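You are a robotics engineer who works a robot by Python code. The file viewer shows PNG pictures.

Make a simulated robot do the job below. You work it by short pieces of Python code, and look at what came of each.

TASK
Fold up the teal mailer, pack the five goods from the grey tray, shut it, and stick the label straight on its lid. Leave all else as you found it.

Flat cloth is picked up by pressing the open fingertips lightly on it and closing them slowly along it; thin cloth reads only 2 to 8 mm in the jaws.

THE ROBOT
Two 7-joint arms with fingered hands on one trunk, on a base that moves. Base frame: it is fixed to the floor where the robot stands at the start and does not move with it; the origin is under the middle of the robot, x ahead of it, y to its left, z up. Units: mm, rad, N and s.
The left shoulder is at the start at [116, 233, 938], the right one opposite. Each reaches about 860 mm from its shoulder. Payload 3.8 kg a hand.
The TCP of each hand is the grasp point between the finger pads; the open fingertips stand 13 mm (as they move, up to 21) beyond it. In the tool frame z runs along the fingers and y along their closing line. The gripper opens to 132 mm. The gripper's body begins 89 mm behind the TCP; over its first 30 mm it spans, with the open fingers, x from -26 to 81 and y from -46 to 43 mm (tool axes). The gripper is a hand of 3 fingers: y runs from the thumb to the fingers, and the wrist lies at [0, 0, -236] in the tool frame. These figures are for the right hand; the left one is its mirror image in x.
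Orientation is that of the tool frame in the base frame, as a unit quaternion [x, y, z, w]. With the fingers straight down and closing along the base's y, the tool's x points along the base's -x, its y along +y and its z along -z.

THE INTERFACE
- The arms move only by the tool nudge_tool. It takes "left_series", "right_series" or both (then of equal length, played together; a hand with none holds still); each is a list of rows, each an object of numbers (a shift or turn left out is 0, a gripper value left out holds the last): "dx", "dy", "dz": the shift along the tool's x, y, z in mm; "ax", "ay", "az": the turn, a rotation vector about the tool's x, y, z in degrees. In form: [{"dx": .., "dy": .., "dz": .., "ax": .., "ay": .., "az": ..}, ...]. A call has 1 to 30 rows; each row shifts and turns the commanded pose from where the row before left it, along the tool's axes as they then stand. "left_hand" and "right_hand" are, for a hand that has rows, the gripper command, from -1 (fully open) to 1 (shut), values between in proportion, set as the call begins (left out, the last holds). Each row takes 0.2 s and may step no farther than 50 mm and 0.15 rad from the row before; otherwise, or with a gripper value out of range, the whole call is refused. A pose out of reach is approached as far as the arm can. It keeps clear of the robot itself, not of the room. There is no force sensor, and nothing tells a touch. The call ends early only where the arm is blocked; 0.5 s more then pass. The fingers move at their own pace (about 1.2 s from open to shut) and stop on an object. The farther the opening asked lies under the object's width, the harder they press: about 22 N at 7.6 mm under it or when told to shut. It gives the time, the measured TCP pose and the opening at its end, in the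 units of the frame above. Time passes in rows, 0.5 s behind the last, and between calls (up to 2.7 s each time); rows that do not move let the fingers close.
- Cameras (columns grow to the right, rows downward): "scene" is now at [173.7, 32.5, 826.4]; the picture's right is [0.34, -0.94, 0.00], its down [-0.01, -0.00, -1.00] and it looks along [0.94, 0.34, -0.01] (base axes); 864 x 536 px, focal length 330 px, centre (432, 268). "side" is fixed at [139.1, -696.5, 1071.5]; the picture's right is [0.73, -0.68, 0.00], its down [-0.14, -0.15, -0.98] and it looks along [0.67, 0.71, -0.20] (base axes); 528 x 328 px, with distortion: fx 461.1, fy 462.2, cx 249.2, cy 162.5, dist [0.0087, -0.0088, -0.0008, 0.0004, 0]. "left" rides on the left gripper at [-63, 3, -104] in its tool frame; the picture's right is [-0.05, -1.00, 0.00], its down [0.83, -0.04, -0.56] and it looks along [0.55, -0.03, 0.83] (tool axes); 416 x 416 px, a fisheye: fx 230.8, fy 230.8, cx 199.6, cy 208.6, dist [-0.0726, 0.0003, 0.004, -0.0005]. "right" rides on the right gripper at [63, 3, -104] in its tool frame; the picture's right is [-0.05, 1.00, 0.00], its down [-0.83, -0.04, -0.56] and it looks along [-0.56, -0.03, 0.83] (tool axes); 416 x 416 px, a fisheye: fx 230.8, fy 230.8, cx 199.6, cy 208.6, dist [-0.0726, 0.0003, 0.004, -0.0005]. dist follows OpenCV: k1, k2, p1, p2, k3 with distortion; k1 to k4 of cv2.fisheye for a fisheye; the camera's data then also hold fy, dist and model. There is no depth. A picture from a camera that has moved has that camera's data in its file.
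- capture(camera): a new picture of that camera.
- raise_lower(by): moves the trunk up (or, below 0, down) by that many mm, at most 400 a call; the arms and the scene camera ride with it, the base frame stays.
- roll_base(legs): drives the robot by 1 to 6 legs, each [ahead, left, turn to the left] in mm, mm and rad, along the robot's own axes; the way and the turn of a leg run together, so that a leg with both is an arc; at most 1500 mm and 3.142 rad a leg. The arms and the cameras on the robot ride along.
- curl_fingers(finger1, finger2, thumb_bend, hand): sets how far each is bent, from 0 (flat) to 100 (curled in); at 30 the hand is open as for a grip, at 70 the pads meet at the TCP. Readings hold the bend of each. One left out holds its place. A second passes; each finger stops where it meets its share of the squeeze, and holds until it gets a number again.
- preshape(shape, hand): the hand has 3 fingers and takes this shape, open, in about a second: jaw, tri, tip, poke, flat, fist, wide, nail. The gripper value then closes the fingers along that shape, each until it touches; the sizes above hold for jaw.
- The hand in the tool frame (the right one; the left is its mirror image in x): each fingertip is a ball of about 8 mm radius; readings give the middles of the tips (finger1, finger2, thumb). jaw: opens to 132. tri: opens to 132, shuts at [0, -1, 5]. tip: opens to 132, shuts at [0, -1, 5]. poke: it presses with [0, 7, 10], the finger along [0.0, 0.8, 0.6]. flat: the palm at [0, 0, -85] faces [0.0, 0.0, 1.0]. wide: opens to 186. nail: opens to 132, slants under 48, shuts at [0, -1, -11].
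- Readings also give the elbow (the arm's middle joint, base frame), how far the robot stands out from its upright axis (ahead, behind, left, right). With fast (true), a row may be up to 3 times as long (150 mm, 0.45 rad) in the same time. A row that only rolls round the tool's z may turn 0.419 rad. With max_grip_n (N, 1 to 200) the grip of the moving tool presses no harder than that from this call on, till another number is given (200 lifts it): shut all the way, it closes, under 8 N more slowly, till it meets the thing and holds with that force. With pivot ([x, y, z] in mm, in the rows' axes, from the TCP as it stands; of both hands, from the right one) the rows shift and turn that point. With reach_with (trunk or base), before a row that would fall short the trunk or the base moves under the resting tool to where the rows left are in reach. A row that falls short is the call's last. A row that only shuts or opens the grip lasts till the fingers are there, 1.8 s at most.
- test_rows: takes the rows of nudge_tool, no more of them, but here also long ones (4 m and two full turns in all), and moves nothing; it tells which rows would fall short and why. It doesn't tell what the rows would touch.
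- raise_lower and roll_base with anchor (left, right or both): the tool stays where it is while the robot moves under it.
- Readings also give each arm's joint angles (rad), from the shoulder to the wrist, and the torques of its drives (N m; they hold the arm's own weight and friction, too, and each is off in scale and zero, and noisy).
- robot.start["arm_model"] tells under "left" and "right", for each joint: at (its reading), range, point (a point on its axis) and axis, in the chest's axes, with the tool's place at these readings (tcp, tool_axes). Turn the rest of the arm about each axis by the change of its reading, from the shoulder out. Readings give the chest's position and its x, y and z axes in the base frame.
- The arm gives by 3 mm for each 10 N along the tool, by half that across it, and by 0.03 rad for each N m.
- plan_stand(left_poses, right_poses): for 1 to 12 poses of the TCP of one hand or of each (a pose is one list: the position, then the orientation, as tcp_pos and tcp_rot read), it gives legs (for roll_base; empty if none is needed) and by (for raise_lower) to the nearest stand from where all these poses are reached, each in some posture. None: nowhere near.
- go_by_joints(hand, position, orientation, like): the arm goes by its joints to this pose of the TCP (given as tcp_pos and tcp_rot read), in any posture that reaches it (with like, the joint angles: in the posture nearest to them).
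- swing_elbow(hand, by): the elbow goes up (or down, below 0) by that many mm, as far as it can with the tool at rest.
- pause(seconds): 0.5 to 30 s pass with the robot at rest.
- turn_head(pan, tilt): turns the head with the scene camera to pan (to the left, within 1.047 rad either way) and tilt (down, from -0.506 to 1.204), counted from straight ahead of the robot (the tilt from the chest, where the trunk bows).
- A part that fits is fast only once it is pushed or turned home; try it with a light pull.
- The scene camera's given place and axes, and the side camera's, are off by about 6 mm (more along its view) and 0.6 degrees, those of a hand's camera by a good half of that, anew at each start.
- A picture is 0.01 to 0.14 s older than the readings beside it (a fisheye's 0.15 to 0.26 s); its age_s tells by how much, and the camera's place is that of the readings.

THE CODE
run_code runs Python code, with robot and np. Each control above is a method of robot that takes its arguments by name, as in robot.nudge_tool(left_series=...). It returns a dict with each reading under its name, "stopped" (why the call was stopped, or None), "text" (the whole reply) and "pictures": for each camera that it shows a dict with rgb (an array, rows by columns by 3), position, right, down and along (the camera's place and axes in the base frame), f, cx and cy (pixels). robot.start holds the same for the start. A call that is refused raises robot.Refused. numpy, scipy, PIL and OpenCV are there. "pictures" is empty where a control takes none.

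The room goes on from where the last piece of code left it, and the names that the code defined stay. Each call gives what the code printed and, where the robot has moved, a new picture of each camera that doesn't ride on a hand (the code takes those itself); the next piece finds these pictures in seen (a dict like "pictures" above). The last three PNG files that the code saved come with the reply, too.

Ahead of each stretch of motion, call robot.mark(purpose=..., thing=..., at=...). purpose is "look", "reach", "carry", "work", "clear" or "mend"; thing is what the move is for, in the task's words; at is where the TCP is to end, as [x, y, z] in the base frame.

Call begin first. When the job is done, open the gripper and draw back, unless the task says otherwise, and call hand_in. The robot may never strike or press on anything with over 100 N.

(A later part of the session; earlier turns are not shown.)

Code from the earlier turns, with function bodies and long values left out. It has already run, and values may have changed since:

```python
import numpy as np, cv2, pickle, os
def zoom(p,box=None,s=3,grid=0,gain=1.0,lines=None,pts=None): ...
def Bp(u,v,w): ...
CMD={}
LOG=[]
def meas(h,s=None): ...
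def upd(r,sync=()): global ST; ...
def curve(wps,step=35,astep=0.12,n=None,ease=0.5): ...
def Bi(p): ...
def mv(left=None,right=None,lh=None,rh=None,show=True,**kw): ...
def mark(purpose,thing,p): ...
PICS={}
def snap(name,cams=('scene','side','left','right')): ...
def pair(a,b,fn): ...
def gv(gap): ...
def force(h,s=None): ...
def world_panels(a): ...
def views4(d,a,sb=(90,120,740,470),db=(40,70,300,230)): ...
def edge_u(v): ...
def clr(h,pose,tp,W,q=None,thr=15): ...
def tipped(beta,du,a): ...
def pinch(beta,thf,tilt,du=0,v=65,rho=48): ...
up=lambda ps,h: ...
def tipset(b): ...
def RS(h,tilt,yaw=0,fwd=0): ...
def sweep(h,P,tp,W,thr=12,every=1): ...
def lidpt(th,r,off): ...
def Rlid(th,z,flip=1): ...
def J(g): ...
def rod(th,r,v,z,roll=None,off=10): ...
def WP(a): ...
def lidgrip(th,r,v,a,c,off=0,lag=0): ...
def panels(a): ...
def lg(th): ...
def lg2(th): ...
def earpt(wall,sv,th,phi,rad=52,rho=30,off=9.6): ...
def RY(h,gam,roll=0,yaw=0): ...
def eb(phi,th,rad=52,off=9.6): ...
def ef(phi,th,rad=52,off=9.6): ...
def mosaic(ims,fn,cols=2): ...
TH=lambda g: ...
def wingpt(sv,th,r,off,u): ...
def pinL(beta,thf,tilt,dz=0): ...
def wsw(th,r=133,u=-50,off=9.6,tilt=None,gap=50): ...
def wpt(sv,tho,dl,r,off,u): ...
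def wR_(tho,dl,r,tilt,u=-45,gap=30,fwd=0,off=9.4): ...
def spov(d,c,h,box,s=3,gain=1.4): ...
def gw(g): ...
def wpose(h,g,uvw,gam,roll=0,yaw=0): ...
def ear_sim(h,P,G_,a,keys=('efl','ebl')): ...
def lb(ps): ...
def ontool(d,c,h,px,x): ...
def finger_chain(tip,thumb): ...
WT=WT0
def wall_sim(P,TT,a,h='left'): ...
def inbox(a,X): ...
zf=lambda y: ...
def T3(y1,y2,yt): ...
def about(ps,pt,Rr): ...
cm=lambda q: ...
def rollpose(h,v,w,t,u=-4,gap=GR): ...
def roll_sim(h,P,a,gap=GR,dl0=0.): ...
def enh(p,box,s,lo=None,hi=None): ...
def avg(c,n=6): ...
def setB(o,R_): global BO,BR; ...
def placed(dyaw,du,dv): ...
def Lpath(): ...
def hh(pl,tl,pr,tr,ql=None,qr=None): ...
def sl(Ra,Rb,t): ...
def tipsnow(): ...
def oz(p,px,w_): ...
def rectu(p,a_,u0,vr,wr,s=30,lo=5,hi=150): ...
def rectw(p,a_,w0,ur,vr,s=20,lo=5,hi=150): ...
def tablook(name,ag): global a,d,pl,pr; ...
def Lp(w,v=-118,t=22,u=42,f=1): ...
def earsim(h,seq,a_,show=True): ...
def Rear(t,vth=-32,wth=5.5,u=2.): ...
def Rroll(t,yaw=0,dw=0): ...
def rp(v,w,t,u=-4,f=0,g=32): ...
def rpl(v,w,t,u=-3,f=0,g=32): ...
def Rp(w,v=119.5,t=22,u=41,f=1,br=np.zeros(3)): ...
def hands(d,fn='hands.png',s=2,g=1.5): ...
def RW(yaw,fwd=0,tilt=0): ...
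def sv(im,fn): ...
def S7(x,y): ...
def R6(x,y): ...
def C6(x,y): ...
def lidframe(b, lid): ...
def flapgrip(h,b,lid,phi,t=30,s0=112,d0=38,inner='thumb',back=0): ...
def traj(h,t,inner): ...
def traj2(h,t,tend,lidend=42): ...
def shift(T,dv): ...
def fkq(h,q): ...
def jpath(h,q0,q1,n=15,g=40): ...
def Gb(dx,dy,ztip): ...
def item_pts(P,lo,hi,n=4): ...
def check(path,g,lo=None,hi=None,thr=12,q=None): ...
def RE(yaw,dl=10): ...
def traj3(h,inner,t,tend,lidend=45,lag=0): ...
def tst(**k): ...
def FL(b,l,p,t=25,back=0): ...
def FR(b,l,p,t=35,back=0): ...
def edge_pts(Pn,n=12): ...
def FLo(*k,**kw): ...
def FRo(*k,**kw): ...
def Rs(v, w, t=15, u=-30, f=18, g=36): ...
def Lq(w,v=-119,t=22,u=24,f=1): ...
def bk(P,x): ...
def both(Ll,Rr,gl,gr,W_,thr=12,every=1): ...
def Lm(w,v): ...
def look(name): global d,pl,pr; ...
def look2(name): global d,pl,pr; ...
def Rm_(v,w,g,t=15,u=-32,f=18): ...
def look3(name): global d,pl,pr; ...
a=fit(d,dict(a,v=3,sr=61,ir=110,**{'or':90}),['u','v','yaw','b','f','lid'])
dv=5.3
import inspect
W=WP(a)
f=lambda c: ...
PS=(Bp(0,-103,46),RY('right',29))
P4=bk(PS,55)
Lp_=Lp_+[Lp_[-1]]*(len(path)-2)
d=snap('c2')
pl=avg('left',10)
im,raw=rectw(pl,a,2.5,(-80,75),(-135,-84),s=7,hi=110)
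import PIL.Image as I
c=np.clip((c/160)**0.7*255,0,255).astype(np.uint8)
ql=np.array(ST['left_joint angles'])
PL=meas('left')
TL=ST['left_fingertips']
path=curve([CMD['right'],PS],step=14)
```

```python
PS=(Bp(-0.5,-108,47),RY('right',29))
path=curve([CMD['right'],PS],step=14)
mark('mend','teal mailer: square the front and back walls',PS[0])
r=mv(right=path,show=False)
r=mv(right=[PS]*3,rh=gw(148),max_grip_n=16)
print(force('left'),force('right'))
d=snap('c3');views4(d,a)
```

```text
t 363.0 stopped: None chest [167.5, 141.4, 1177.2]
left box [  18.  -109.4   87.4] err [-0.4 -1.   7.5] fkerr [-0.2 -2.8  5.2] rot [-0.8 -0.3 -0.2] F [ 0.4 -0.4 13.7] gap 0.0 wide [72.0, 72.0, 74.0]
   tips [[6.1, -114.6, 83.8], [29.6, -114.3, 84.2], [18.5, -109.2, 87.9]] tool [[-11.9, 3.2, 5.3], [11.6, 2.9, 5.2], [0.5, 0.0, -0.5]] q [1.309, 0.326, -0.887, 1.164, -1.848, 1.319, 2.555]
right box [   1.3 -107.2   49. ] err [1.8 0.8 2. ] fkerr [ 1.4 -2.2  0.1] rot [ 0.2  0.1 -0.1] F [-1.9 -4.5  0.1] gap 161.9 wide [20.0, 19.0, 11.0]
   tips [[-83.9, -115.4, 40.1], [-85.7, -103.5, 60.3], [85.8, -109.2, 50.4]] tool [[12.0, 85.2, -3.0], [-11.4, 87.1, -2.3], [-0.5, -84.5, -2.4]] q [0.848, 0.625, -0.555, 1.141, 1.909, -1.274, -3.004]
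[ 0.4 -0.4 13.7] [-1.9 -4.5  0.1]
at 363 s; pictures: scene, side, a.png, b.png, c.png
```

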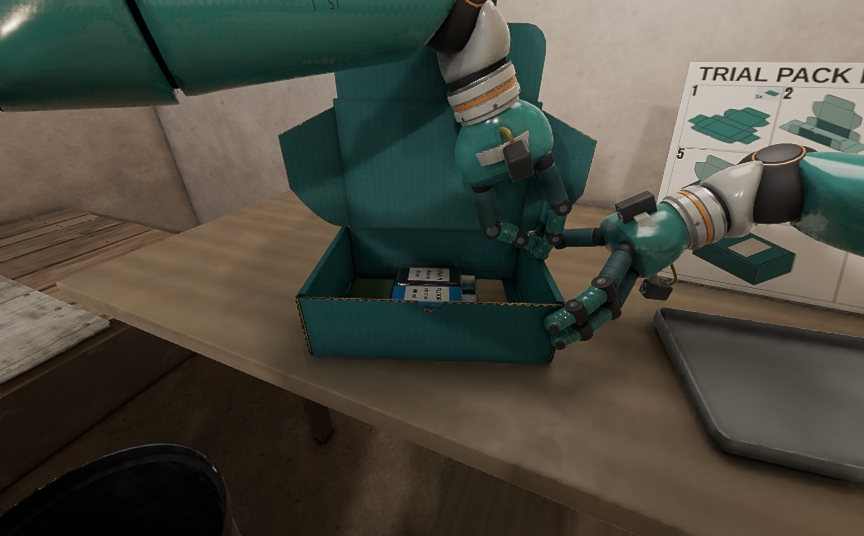

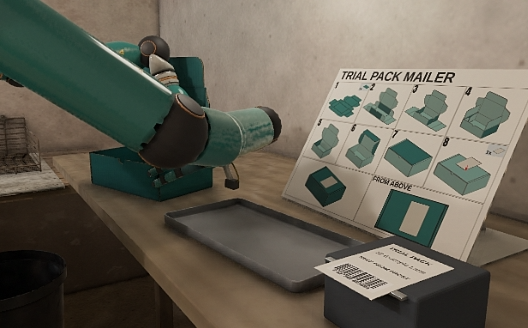

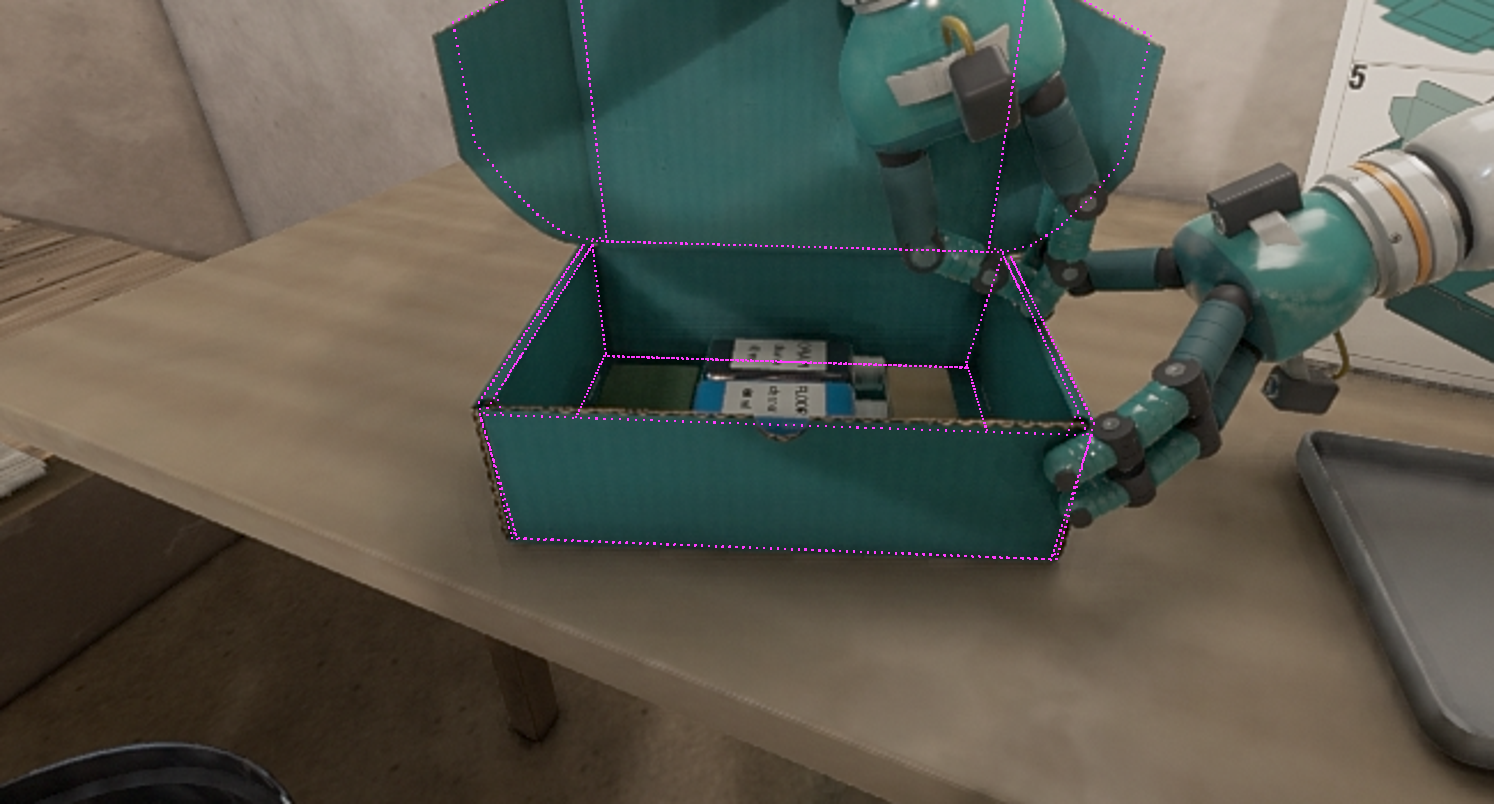

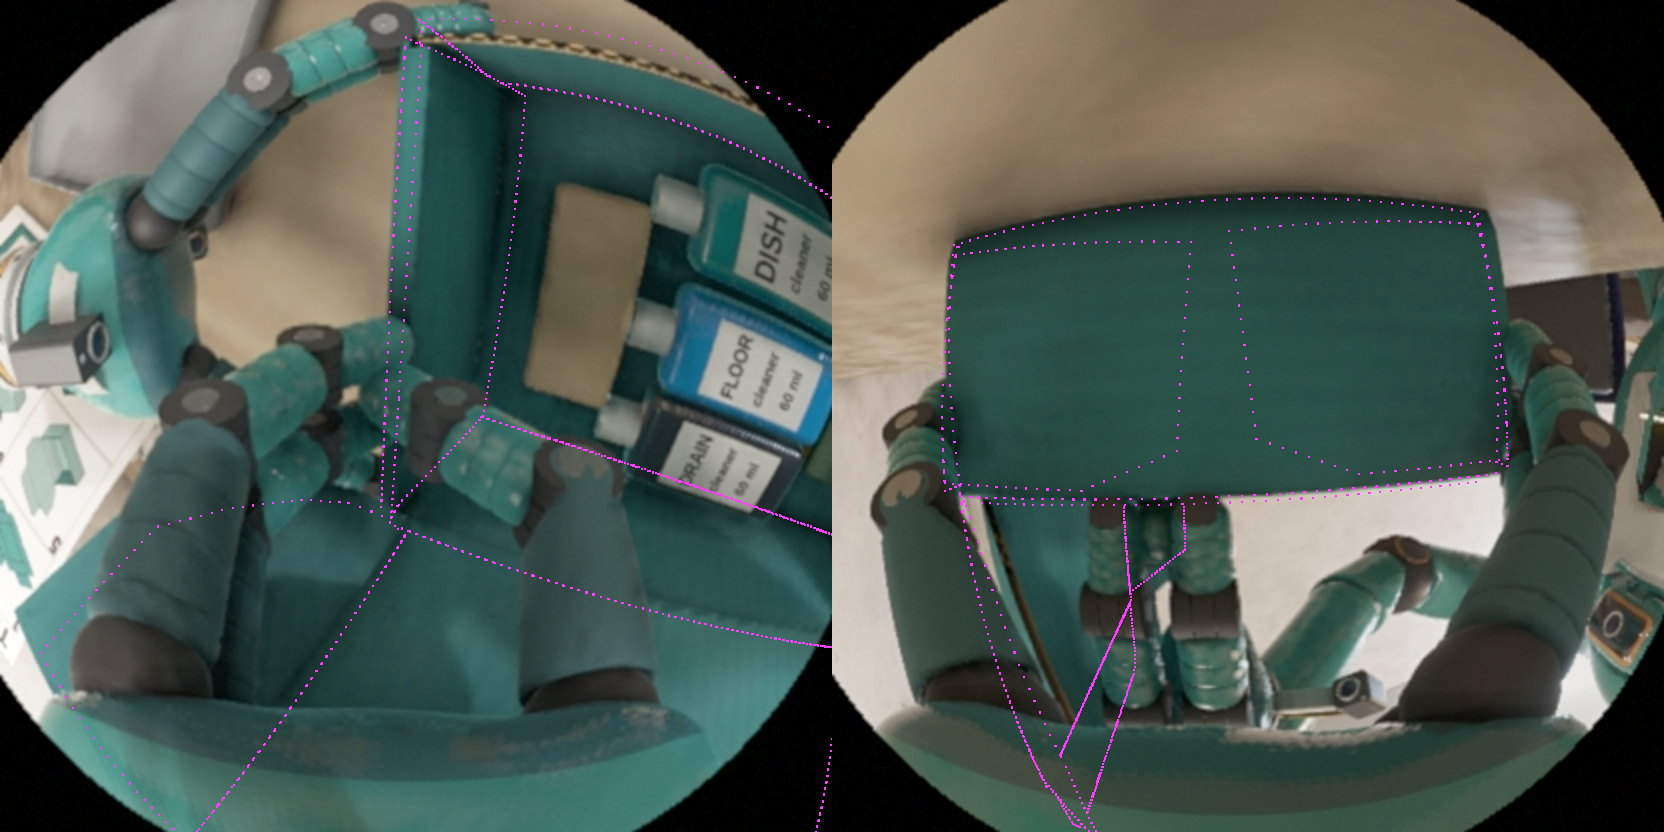

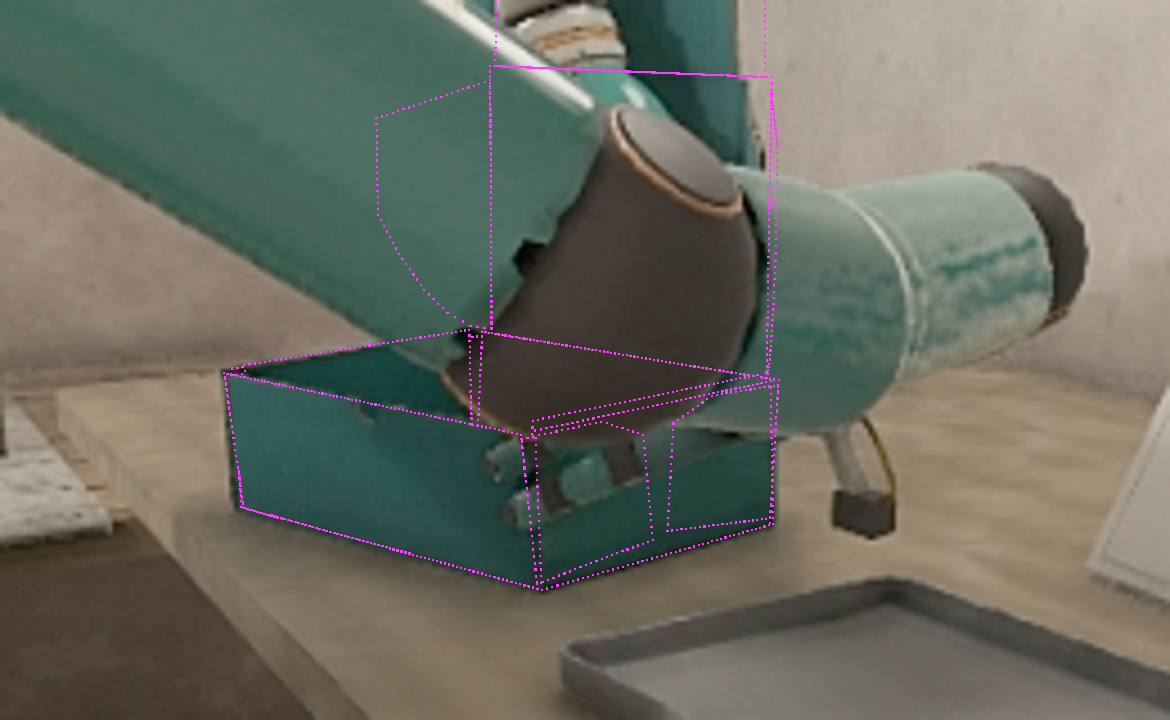

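```python
plA=avg('left',8);prA=avg('right',8);psA=avg('scene',6)
mark('mend','teal mailer: press the right wall top down',Lm(67,-108.5+dv)[0])
seq=[(76,-114.8),(73,-112.6),(70,-110.5),(67,-108.5)]
r=mv(left=[Lm(w,v+dv) for w,v in seq])
print(force('left'),force('right'))
plB=avg('left',8);prB=avg('right',8);psB=avg('scene',6)
def crop(p,box,s,hi=170,g=0.75):
    c=p['rgb'][box[1]:box[3],box[0]:box[2]].astype(float);c=np.clip((c/hi)**g*255,0,255).astype(np.uint8)
    return I.fromarray(c).resize((c.shape[1]*s,c.shape[0]*s),I.BICUBIC)
def row(ims,fn):
    Wd=sum(i.size[0] for i in ims);H=max(i.size[1] for i in ims);o=I.new('RGB',(Wd,H));x=0
    for i in ims: o.paste(i,(x,0));x+=i.size[0]
    o.save(fn)
row([crop(plA,(170,0,290,270),4),crop(plB,(170,0,290,270),4)],'a.png')
row([crop(psA,(500,215,590,335),8),crop(psB,(500,215,590,335),8)],'b.png')
row([crop(prA,(50,200,350,300),3),crop(prB,(50,200,350,300),3)],'c.png')
```

```text
t 364.2 stopped: None chest [165.3, 141.7, 1178.7]
left box [  17.9 -107.5   86.4] err [-0.5 -5.8 16.5] fkerr [-0.3 -6.  16.8] rot [-1.8 -0.2 -0.3] F [-0.7 -6.8 27. ] gap 0.0 wide [71.0, 71.0, 74.0]
   tips [[6.0, -113.8, 84.3], [29.8, -113.2, 83.5], [17.5, -108.7, 86.9]] tool [[-11.9, 4.9, 4.5], [11.9, 3.6, 5.4], [-0.3, 1.3, 0.1]] q [1.297, 0.337, -0.88, 1.171, -1.84, 1.307, 2.539]
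right box [   0.8 -107.2   49. ] err [1.3 0.8 2. ] fkerr [-0.  -0.6  2.1] rot [ 0.2  0.3 -0. ] F [-1.  -4.7  0.2] gap 161.6 wide [21.0, 19.0, 11.0]
   tips [[-82.9, -114.9, 40.2], [-86.2, -103.7, 60.5], [86.0, -110.1, 50.5]] tool [[11.8, 83.7, -2.3], [-11.4, 87.1, -2.3], [-0.3, -85.2, -3.5]] q [0.85, 0.623, -0.557, 1.138, 1.909, -1.274, -3.004]
[-0.7 -6.8 27. ] [-1.  -4.7  0.2]
at 364 s; pictures: scene, side, a.png, b.png, c.png
```

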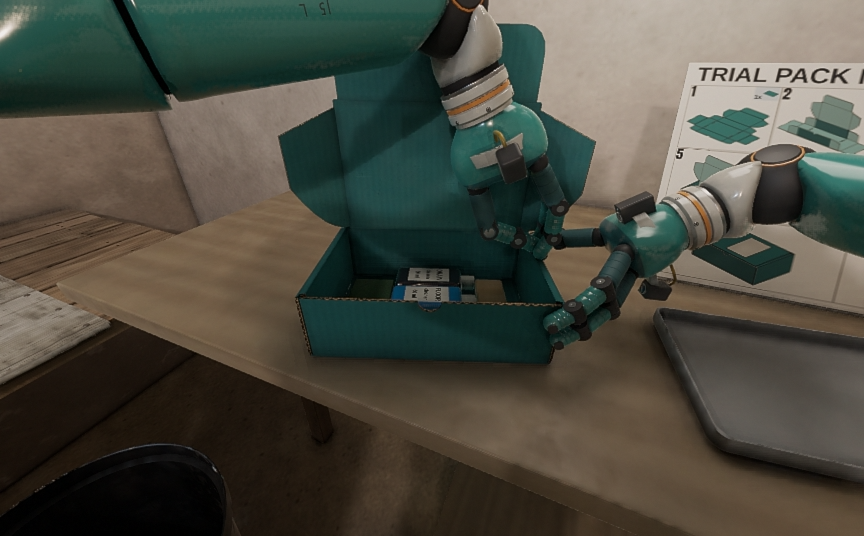

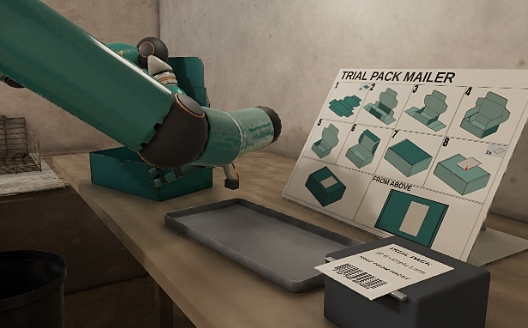

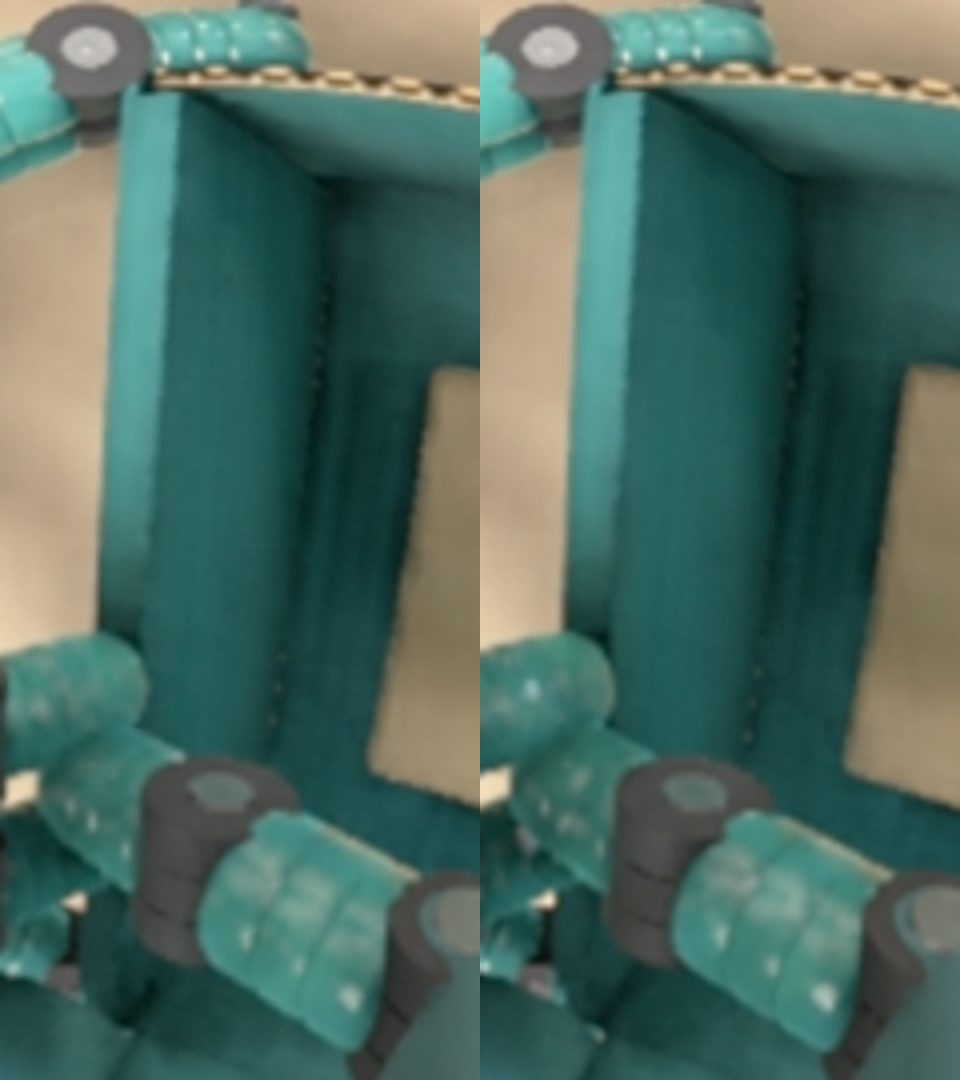

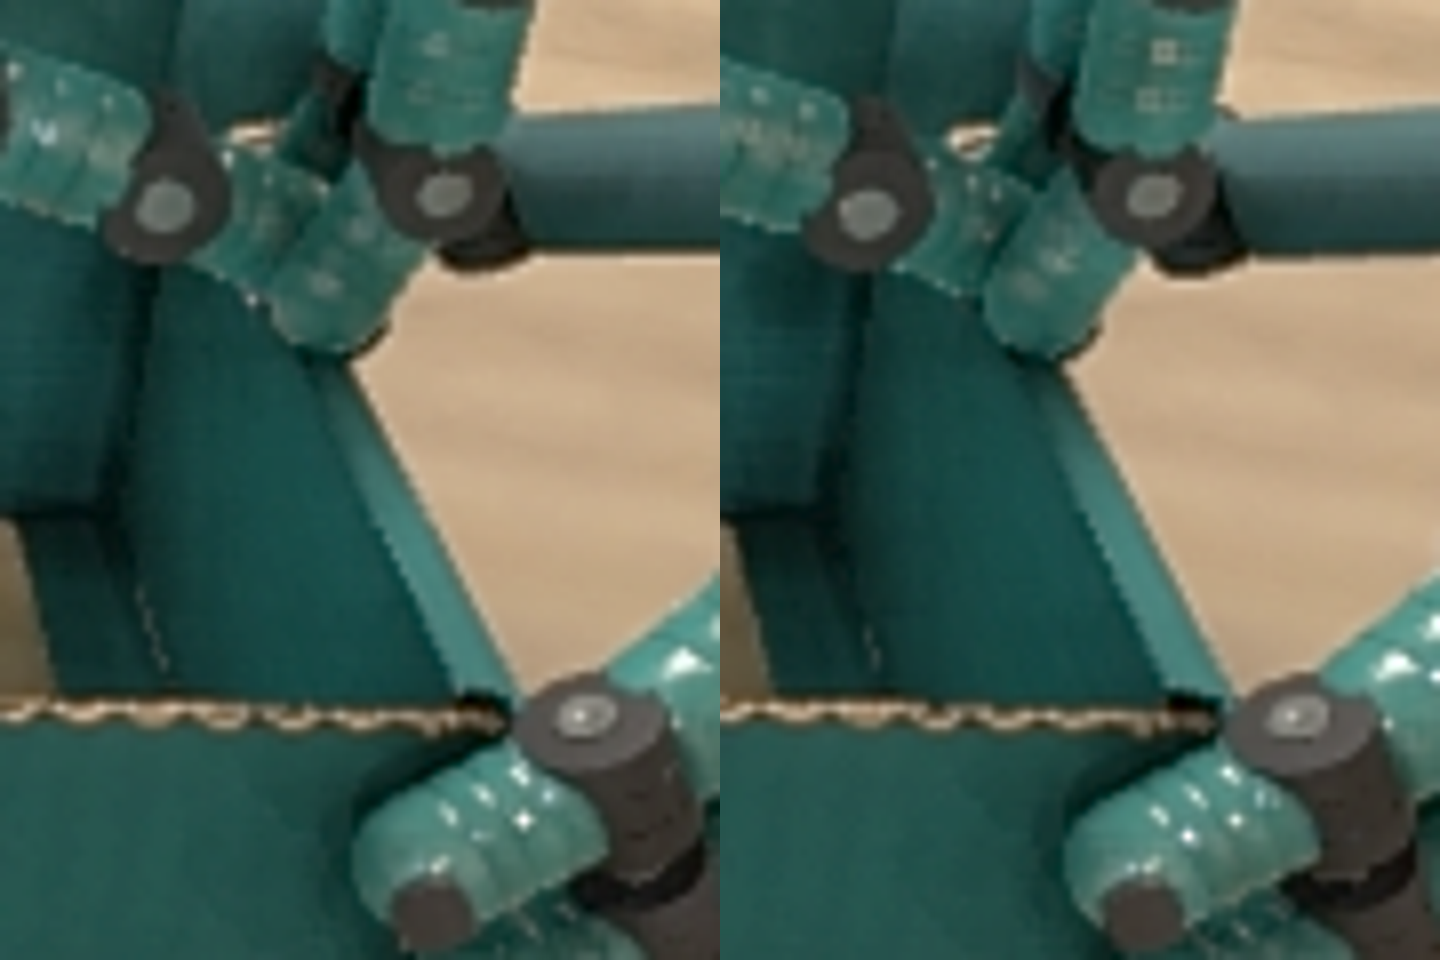

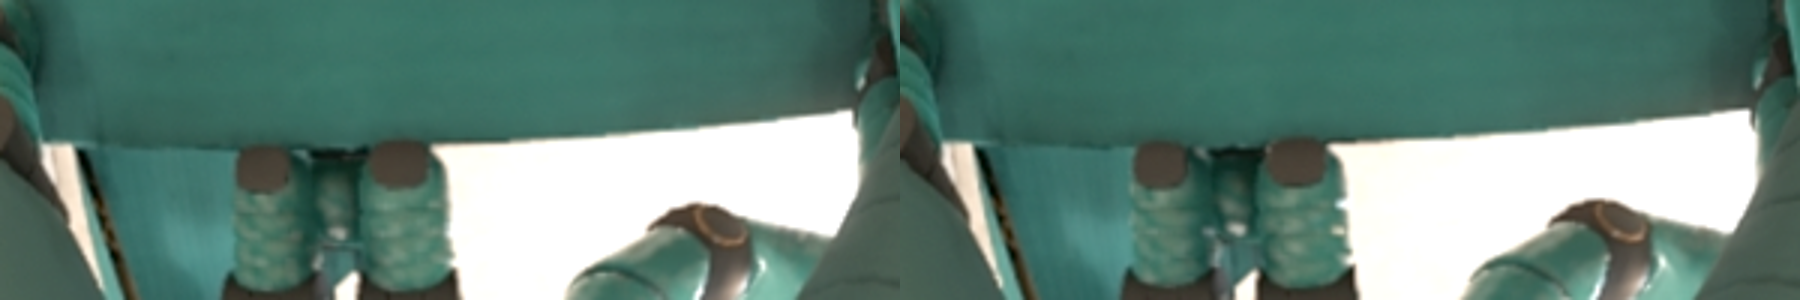

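```python
print(list(PICS.keys())[-40:])
l=LOG[-1];print(type(l), l.keys() if isinstance(l,dict) else len(l))
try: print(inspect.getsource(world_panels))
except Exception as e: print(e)
for k in globals().copy():
    if k.lower() in ('dim','dims','pan','panels','geo','d_'): print(k,globals()[k] if not callable(globals()[k]) else 'fn')
```

```text
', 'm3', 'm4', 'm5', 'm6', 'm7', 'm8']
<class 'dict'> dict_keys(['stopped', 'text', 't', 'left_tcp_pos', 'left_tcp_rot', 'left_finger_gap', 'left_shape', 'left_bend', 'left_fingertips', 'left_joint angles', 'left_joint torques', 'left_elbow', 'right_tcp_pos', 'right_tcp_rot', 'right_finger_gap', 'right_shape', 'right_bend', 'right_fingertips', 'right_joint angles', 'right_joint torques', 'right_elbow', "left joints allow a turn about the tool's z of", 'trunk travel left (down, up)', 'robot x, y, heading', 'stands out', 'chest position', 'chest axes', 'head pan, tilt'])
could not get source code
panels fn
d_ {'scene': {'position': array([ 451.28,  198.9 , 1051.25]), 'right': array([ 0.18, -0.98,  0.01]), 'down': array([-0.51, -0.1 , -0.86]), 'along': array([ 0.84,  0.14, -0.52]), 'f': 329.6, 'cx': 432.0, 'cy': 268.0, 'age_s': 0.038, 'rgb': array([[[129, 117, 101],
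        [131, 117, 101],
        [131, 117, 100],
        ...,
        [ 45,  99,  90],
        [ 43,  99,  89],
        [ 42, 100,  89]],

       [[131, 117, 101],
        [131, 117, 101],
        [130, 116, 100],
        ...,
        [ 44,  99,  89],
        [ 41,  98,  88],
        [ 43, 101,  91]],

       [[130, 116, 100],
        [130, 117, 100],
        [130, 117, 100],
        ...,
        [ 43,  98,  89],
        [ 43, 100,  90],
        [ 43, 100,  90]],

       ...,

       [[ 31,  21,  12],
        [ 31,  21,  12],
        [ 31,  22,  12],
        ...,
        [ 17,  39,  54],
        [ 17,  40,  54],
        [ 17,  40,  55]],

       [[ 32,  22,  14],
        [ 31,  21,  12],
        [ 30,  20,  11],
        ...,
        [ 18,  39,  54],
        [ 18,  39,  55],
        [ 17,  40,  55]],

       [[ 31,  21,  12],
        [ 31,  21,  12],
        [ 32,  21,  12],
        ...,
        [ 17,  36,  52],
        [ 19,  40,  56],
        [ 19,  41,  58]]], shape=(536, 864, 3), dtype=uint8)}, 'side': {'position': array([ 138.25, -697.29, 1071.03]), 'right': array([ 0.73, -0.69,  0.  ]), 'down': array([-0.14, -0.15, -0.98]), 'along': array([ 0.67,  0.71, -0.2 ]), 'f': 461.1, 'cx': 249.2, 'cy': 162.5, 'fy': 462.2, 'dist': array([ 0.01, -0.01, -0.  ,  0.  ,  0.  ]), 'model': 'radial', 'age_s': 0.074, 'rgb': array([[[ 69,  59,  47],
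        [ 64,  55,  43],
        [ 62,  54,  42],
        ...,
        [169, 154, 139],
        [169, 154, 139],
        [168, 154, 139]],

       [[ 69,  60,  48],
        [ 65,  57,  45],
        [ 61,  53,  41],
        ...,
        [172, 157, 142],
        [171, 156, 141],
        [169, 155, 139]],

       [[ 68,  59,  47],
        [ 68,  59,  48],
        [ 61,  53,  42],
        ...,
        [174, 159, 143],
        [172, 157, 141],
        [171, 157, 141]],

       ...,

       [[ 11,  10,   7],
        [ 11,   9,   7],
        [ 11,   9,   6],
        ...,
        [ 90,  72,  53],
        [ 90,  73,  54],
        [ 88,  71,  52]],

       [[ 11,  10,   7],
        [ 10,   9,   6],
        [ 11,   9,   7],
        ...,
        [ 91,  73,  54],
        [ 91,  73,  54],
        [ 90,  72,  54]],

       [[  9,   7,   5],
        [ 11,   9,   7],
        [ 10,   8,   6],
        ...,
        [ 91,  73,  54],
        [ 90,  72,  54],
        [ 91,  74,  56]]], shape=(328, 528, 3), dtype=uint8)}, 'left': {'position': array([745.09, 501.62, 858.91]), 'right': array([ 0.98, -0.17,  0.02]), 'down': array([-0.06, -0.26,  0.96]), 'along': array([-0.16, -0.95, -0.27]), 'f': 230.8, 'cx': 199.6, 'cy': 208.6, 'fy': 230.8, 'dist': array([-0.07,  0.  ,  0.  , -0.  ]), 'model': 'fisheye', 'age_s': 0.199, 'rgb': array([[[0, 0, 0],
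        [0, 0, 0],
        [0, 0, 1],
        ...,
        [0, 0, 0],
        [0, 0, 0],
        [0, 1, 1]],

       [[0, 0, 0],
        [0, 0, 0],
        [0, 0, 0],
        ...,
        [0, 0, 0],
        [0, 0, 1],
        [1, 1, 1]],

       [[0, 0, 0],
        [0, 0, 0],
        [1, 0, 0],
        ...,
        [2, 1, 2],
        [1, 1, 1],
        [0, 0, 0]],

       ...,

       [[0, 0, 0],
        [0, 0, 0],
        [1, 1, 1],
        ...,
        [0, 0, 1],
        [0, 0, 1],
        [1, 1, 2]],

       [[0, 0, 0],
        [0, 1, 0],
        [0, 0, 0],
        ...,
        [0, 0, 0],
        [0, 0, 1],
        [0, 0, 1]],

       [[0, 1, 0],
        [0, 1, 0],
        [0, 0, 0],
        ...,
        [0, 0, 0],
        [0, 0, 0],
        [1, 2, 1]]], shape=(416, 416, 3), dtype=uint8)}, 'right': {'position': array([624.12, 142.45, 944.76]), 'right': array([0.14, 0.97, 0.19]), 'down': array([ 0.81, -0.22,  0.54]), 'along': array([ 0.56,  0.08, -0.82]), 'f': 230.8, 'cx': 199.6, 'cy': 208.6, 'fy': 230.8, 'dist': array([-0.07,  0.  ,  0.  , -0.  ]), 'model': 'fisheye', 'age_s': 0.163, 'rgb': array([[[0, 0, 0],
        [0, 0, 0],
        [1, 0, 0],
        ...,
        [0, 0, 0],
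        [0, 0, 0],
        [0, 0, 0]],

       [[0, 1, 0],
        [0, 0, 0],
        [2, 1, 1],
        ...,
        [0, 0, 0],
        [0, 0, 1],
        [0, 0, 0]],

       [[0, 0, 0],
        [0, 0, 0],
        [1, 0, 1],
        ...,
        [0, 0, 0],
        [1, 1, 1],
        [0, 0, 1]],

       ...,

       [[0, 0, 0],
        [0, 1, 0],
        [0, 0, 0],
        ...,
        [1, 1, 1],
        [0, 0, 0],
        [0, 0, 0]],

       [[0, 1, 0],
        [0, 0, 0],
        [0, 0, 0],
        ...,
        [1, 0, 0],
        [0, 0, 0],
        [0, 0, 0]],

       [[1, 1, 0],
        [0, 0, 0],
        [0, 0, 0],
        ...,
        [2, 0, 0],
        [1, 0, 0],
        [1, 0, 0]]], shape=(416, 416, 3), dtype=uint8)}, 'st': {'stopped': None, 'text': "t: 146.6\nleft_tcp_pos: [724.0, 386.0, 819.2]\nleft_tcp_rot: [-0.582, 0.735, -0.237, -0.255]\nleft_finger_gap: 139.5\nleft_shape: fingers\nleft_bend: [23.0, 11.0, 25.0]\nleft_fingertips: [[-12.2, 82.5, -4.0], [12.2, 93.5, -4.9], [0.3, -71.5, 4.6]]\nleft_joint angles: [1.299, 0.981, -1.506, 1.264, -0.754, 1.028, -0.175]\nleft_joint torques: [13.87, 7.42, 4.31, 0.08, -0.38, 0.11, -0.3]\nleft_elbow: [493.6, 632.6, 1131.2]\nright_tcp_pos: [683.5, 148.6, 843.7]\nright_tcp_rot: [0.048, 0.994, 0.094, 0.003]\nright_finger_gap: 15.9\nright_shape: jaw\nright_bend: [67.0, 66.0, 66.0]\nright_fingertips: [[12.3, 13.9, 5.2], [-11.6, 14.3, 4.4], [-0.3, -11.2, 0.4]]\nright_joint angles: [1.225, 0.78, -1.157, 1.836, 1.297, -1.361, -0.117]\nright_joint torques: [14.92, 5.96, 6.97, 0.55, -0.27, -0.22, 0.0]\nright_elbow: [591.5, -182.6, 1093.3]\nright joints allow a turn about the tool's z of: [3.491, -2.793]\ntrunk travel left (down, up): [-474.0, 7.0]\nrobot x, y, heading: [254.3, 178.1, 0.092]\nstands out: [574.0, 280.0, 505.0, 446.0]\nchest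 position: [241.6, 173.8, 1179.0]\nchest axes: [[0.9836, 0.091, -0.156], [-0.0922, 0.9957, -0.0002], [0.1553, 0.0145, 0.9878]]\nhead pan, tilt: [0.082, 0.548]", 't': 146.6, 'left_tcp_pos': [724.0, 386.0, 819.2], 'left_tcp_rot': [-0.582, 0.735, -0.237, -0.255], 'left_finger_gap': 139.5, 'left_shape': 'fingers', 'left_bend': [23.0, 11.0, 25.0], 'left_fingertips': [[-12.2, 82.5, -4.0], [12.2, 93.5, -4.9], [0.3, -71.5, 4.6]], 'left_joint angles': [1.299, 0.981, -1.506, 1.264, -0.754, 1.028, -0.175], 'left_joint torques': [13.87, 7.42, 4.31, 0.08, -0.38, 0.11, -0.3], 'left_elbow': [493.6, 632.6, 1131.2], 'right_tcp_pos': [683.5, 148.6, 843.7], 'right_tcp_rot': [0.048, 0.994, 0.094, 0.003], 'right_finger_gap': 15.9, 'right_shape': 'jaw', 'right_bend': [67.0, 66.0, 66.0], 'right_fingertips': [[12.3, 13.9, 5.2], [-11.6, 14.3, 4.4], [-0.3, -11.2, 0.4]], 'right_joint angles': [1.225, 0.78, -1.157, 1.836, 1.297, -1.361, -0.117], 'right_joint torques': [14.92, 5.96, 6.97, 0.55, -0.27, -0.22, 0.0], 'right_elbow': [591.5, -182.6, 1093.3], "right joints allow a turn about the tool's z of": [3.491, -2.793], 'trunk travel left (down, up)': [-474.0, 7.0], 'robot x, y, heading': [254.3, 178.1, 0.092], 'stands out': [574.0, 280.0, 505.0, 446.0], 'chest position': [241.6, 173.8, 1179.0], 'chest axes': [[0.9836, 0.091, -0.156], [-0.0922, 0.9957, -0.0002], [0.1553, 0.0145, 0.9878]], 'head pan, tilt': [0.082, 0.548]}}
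at 364 s; pictures: none, as the robot has not moved
```

```python
ks=list(PICS.keys())[-22:]
print([(k,PICS[k]['st']['t']) for k in ks])
for l in LOG[-36:-4]:
    o=[l['t']]
    for h in ('left','right'):
        try: F=force(h,l)
        except Exception as e: F=None
        o+=[Bi(np.array(l[h+'_tcp_pos'])).round(0),F,l[h+'_finger_gap']]
    print(*o)
P_=panels() if len(inspect.signature(panels).parameters)==0 else None
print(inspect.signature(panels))
for k in ('or','sr','ir','efr','dr','tuck','f'): print(k,[ (np.array([Bi(x) for x in np.atleast_2d(W[k])]).round(1).tolist())] if not isinstance(W[k],tuple) else W[k])
```

```text
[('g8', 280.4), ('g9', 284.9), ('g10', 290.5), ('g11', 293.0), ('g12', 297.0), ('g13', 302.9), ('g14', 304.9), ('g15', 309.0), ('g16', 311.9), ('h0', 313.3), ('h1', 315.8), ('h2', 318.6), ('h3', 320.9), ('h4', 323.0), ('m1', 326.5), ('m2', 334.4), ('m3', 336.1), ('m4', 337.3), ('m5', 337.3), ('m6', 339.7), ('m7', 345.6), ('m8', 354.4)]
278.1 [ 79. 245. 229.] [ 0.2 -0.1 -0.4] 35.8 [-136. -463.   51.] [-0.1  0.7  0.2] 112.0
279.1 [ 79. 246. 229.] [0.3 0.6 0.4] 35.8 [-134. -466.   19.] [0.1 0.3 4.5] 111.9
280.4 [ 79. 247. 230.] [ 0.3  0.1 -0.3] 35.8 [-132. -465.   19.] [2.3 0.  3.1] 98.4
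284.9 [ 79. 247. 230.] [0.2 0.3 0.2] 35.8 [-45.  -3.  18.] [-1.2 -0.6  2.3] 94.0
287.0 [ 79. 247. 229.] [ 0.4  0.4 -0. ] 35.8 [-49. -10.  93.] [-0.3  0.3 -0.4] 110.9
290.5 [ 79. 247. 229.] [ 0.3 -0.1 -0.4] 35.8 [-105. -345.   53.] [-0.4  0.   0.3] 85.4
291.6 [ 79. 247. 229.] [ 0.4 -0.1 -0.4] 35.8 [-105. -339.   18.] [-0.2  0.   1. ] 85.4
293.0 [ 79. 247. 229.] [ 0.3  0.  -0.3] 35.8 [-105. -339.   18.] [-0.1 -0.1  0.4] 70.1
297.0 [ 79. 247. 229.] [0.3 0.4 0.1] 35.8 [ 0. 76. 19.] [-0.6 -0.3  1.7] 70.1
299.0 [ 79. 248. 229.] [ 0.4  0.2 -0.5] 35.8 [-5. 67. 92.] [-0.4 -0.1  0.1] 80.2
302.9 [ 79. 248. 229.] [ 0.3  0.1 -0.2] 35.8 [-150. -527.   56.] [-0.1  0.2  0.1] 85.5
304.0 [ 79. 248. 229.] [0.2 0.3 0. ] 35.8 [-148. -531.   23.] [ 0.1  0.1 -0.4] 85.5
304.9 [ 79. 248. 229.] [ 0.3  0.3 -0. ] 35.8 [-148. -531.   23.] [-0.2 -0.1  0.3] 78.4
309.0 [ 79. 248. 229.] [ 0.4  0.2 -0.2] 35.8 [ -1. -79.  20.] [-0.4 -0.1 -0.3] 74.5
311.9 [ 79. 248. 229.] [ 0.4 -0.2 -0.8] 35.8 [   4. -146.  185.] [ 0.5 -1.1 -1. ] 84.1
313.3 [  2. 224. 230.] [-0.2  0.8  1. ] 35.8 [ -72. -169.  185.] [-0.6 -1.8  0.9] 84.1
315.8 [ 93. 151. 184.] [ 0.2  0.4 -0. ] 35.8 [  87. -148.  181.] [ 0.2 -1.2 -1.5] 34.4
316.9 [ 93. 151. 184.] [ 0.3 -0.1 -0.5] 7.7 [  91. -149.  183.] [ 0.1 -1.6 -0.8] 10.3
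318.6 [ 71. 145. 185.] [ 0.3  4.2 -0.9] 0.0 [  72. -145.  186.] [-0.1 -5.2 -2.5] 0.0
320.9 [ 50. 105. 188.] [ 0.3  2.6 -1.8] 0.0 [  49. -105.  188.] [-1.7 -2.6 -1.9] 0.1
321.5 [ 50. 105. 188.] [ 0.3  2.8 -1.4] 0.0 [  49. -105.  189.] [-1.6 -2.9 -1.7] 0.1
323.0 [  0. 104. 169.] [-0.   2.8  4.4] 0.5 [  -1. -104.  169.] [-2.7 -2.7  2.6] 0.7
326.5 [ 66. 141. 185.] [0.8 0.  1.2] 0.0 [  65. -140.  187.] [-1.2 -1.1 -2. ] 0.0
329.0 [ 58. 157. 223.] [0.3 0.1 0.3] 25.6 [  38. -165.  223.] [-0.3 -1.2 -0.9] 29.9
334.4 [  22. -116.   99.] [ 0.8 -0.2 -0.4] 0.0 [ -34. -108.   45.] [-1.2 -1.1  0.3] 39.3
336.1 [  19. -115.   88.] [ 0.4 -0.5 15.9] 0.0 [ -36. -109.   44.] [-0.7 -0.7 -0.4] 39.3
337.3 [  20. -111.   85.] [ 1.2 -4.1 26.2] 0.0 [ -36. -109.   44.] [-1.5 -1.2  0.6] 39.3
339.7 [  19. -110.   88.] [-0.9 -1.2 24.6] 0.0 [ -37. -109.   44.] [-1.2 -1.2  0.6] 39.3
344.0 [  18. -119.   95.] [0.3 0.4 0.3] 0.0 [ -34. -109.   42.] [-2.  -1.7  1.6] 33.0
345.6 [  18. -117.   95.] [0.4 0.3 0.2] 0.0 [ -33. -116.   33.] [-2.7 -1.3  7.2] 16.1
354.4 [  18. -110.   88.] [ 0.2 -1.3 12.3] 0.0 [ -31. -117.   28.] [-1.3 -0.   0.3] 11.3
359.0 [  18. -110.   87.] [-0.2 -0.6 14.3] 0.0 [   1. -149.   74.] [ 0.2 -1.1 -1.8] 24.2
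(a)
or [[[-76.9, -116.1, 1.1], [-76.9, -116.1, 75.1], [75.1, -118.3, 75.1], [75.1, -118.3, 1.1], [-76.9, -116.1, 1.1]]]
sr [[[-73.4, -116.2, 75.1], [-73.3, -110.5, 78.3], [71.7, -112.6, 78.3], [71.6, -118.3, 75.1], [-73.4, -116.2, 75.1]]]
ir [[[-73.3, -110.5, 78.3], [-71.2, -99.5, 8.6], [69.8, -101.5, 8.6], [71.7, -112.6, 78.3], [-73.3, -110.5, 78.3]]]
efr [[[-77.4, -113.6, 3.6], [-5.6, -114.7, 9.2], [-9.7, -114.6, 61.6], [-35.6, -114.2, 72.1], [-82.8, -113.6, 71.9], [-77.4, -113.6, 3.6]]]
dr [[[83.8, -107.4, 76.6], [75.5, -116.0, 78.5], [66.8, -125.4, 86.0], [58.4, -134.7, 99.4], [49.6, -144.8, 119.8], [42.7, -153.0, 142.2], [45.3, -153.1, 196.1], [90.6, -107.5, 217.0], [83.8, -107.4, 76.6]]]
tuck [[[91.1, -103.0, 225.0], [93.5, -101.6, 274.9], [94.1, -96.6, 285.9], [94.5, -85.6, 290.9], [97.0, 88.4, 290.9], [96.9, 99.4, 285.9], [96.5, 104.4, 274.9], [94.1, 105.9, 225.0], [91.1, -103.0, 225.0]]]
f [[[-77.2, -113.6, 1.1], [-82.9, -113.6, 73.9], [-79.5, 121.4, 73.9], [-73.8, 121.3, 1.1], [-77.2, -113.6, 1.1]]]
at 364 s; pictures: none, as the robot has not moved
```

```python
row([crop(PICS[k]['scene'],(270,60,620,380),2,hi=190) for k in ('h2','h3','h4')],'a.png')
row([crop(PICS[k]['right'],(0,0,416,416),2,hi=200) for k in ('h3','h4')],'b.png')
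row([crop(PICS[k]['left'],(0,0,416,416),2,hi=200) for k in ('h3','h4')],'c.png')
```

```text
at 364 s; pictures: b.png, c.png
```

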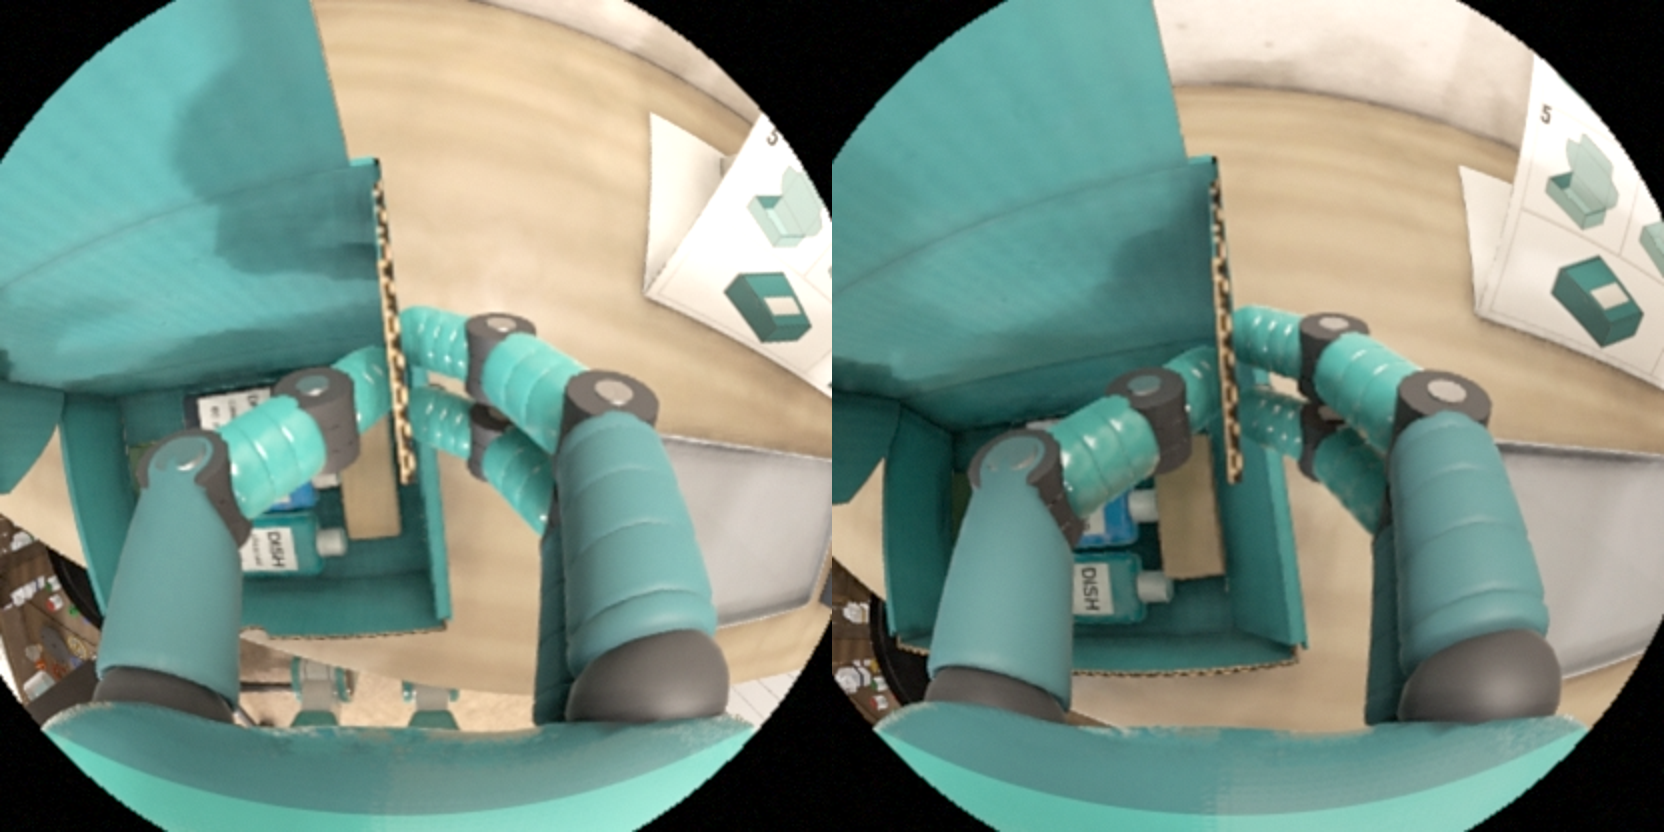

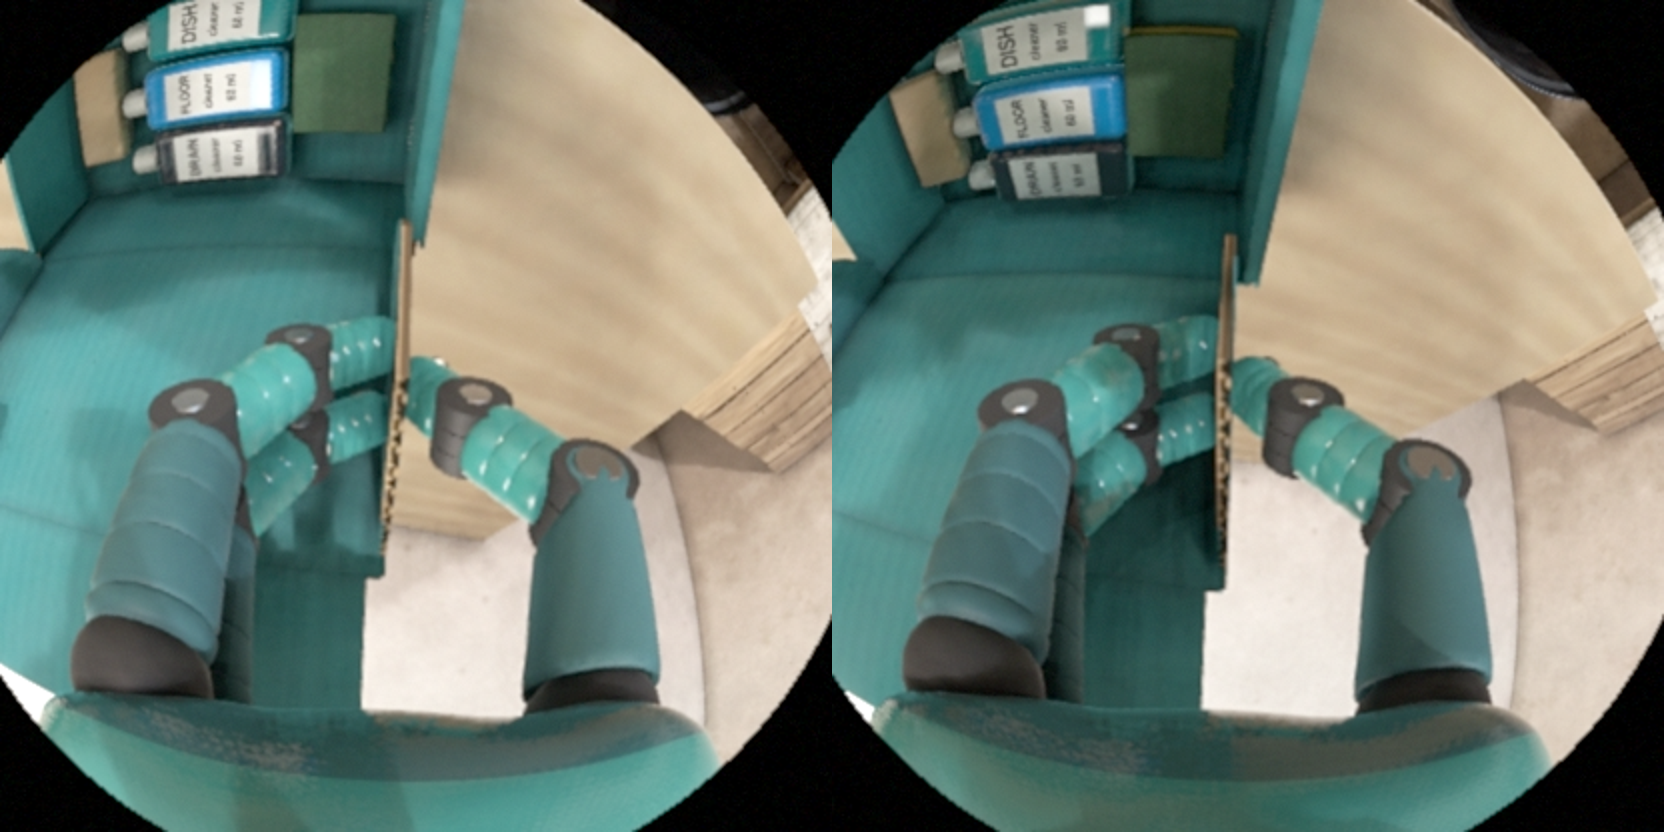

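```python
print([(k,PICS[k]['st']['t']) for k in PICS if 'st' in PICS[k]])
ps=avg('scene',16)
row([crop(ps,(335,255,385,310),14,hi=110),crop(ps,(490,255,540,310),14,hi=110)],'a.png')
row([crop(PICS['h3']['left'],(160,0,230,120),8,hi=140),crop(PICS['h4']['left'],(160,0,230,120),8,hi=140)],'b.png')
```

```text
[('p1', 5.0), ('p2', 8.8), ('p3', 9.7), ('p4', 15.0), ('p5', 16.4), ('p6', 17.9), ('p7', 18.8), ('p8', 20.5), ('p9', 22.8), ('p10', 29.9), ('p11', 33.9), ('p12', 36.0), ('p13', 37.3), ('p14', 38.9), ('p15', 41.2), ('p16', 43.5), ('p17', 44.4), ('p18', 51.2), ('p19', 53.1), ('p20', 55.2), ('p21', 64.6), ('p22', 67.8), ('p23', 72.0), ('p24', 73.8), ('p25', 78.8), ('p26', 84.1), ('p27', 87.1), ('p28', 89.8), ('c2_0', 89.8), ('c2_1', 94.7), ('c2_2', 98.2), ('c2_3', 101.5), ('c2_4', 104.7), ('c2_5', 105.6), ('c2_6', 105.6), ('c2_7', 108.4), ('c2_8', 110.1), ('c2_9', 112.2), ('c2_10', 114.0), ('c2_11', 117.6), ('c2_12', 121.0), ('c2_13', 124.9), ('c2_14', 126.6), ('c2_15', 128.6), ('c2_16', 128.6), ('c2_17', 131.4), ('c2_18', 134.0), ('c2_19', 136.8), ('c2_20', 138.3), ('c2_21', 142.0), ('c2_22', 144.2), ('c2_23', 145.5), ('c2_24', 146.6), ('c2_25', 149.0), ('s81', 149.0), ('c3_0', 150.8), ('c3_1', 152.3), ('c3_2', 157.7), ('c3_3', 165.3), ('c3_4', 166.8), ('c3_5', 167.7), ('c3_6', 168.4), ('c3_7', 170.3), ('c3_8', 170.3), ('c3_9', 174.7), ('c3_10', 177.2), ('c3_11', 178.6), ('c3_12', 179.7), ('c3_13', 186.5), ('c3_14', 186.5), ('c3_15', 191.2), ('c3_16', 192.1), ('c3_17', 193.3), ('c3_18', 195.4), ('c3_19', 197.5), ('c3_20', 199.2), ('c3_21', 200.4), ('c3_22', 201.6), ('c3_23', 203.3), ('c3_24', 204.6), ('c3_25', 205.7), ('c4_0', 211.4), ('c4_1', 213.7), ('c4_2', 214.9), ('c4_3', 214.9), ('c4_4', 216.0), ('c4_5', 218.3), ('c4_6', 222.6), ('c4_7', 224.7), ('c4_8', 230.3),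 ('c0', 354.4), ('c1', 354.4), ('c2', 359.9), ('c3', 363.0), ('c4', 235.0), ('c5', 235.0), ('c6', 239.3), ('c7', 240.9), ('c8', 243.3), ('c9', 249.1), ('c10', 250.2), ('g1', 254.1), ('g2', 256.4), ('g3', 260.1), ('g4', 265.6), ('g5', 268.3), ('g6', 272.8), ('g7', 278.1), ('g8', 280.4), ('g9', 284.9), ('g10', 290.5), ('g11', 293.0), ('g12', 297.0), ('g13', 302.9), ('g14', 304.9), ('g15', 309.0), ('g16', 311.9), ('h0', 313.3), ('h1', 315.8), ('h2', 318.6), ('h3', 320.9), ('h4', 323.0), ('m1', 326.5), ('m2', 334.4), ('m3', 336.1), ('m4', 337.3), ('m5', 337.3), ('m6', 339.7), ('m7', 345.6), ('m8', 354.4)]
at 364 s; pictures: a.png, b.png
```

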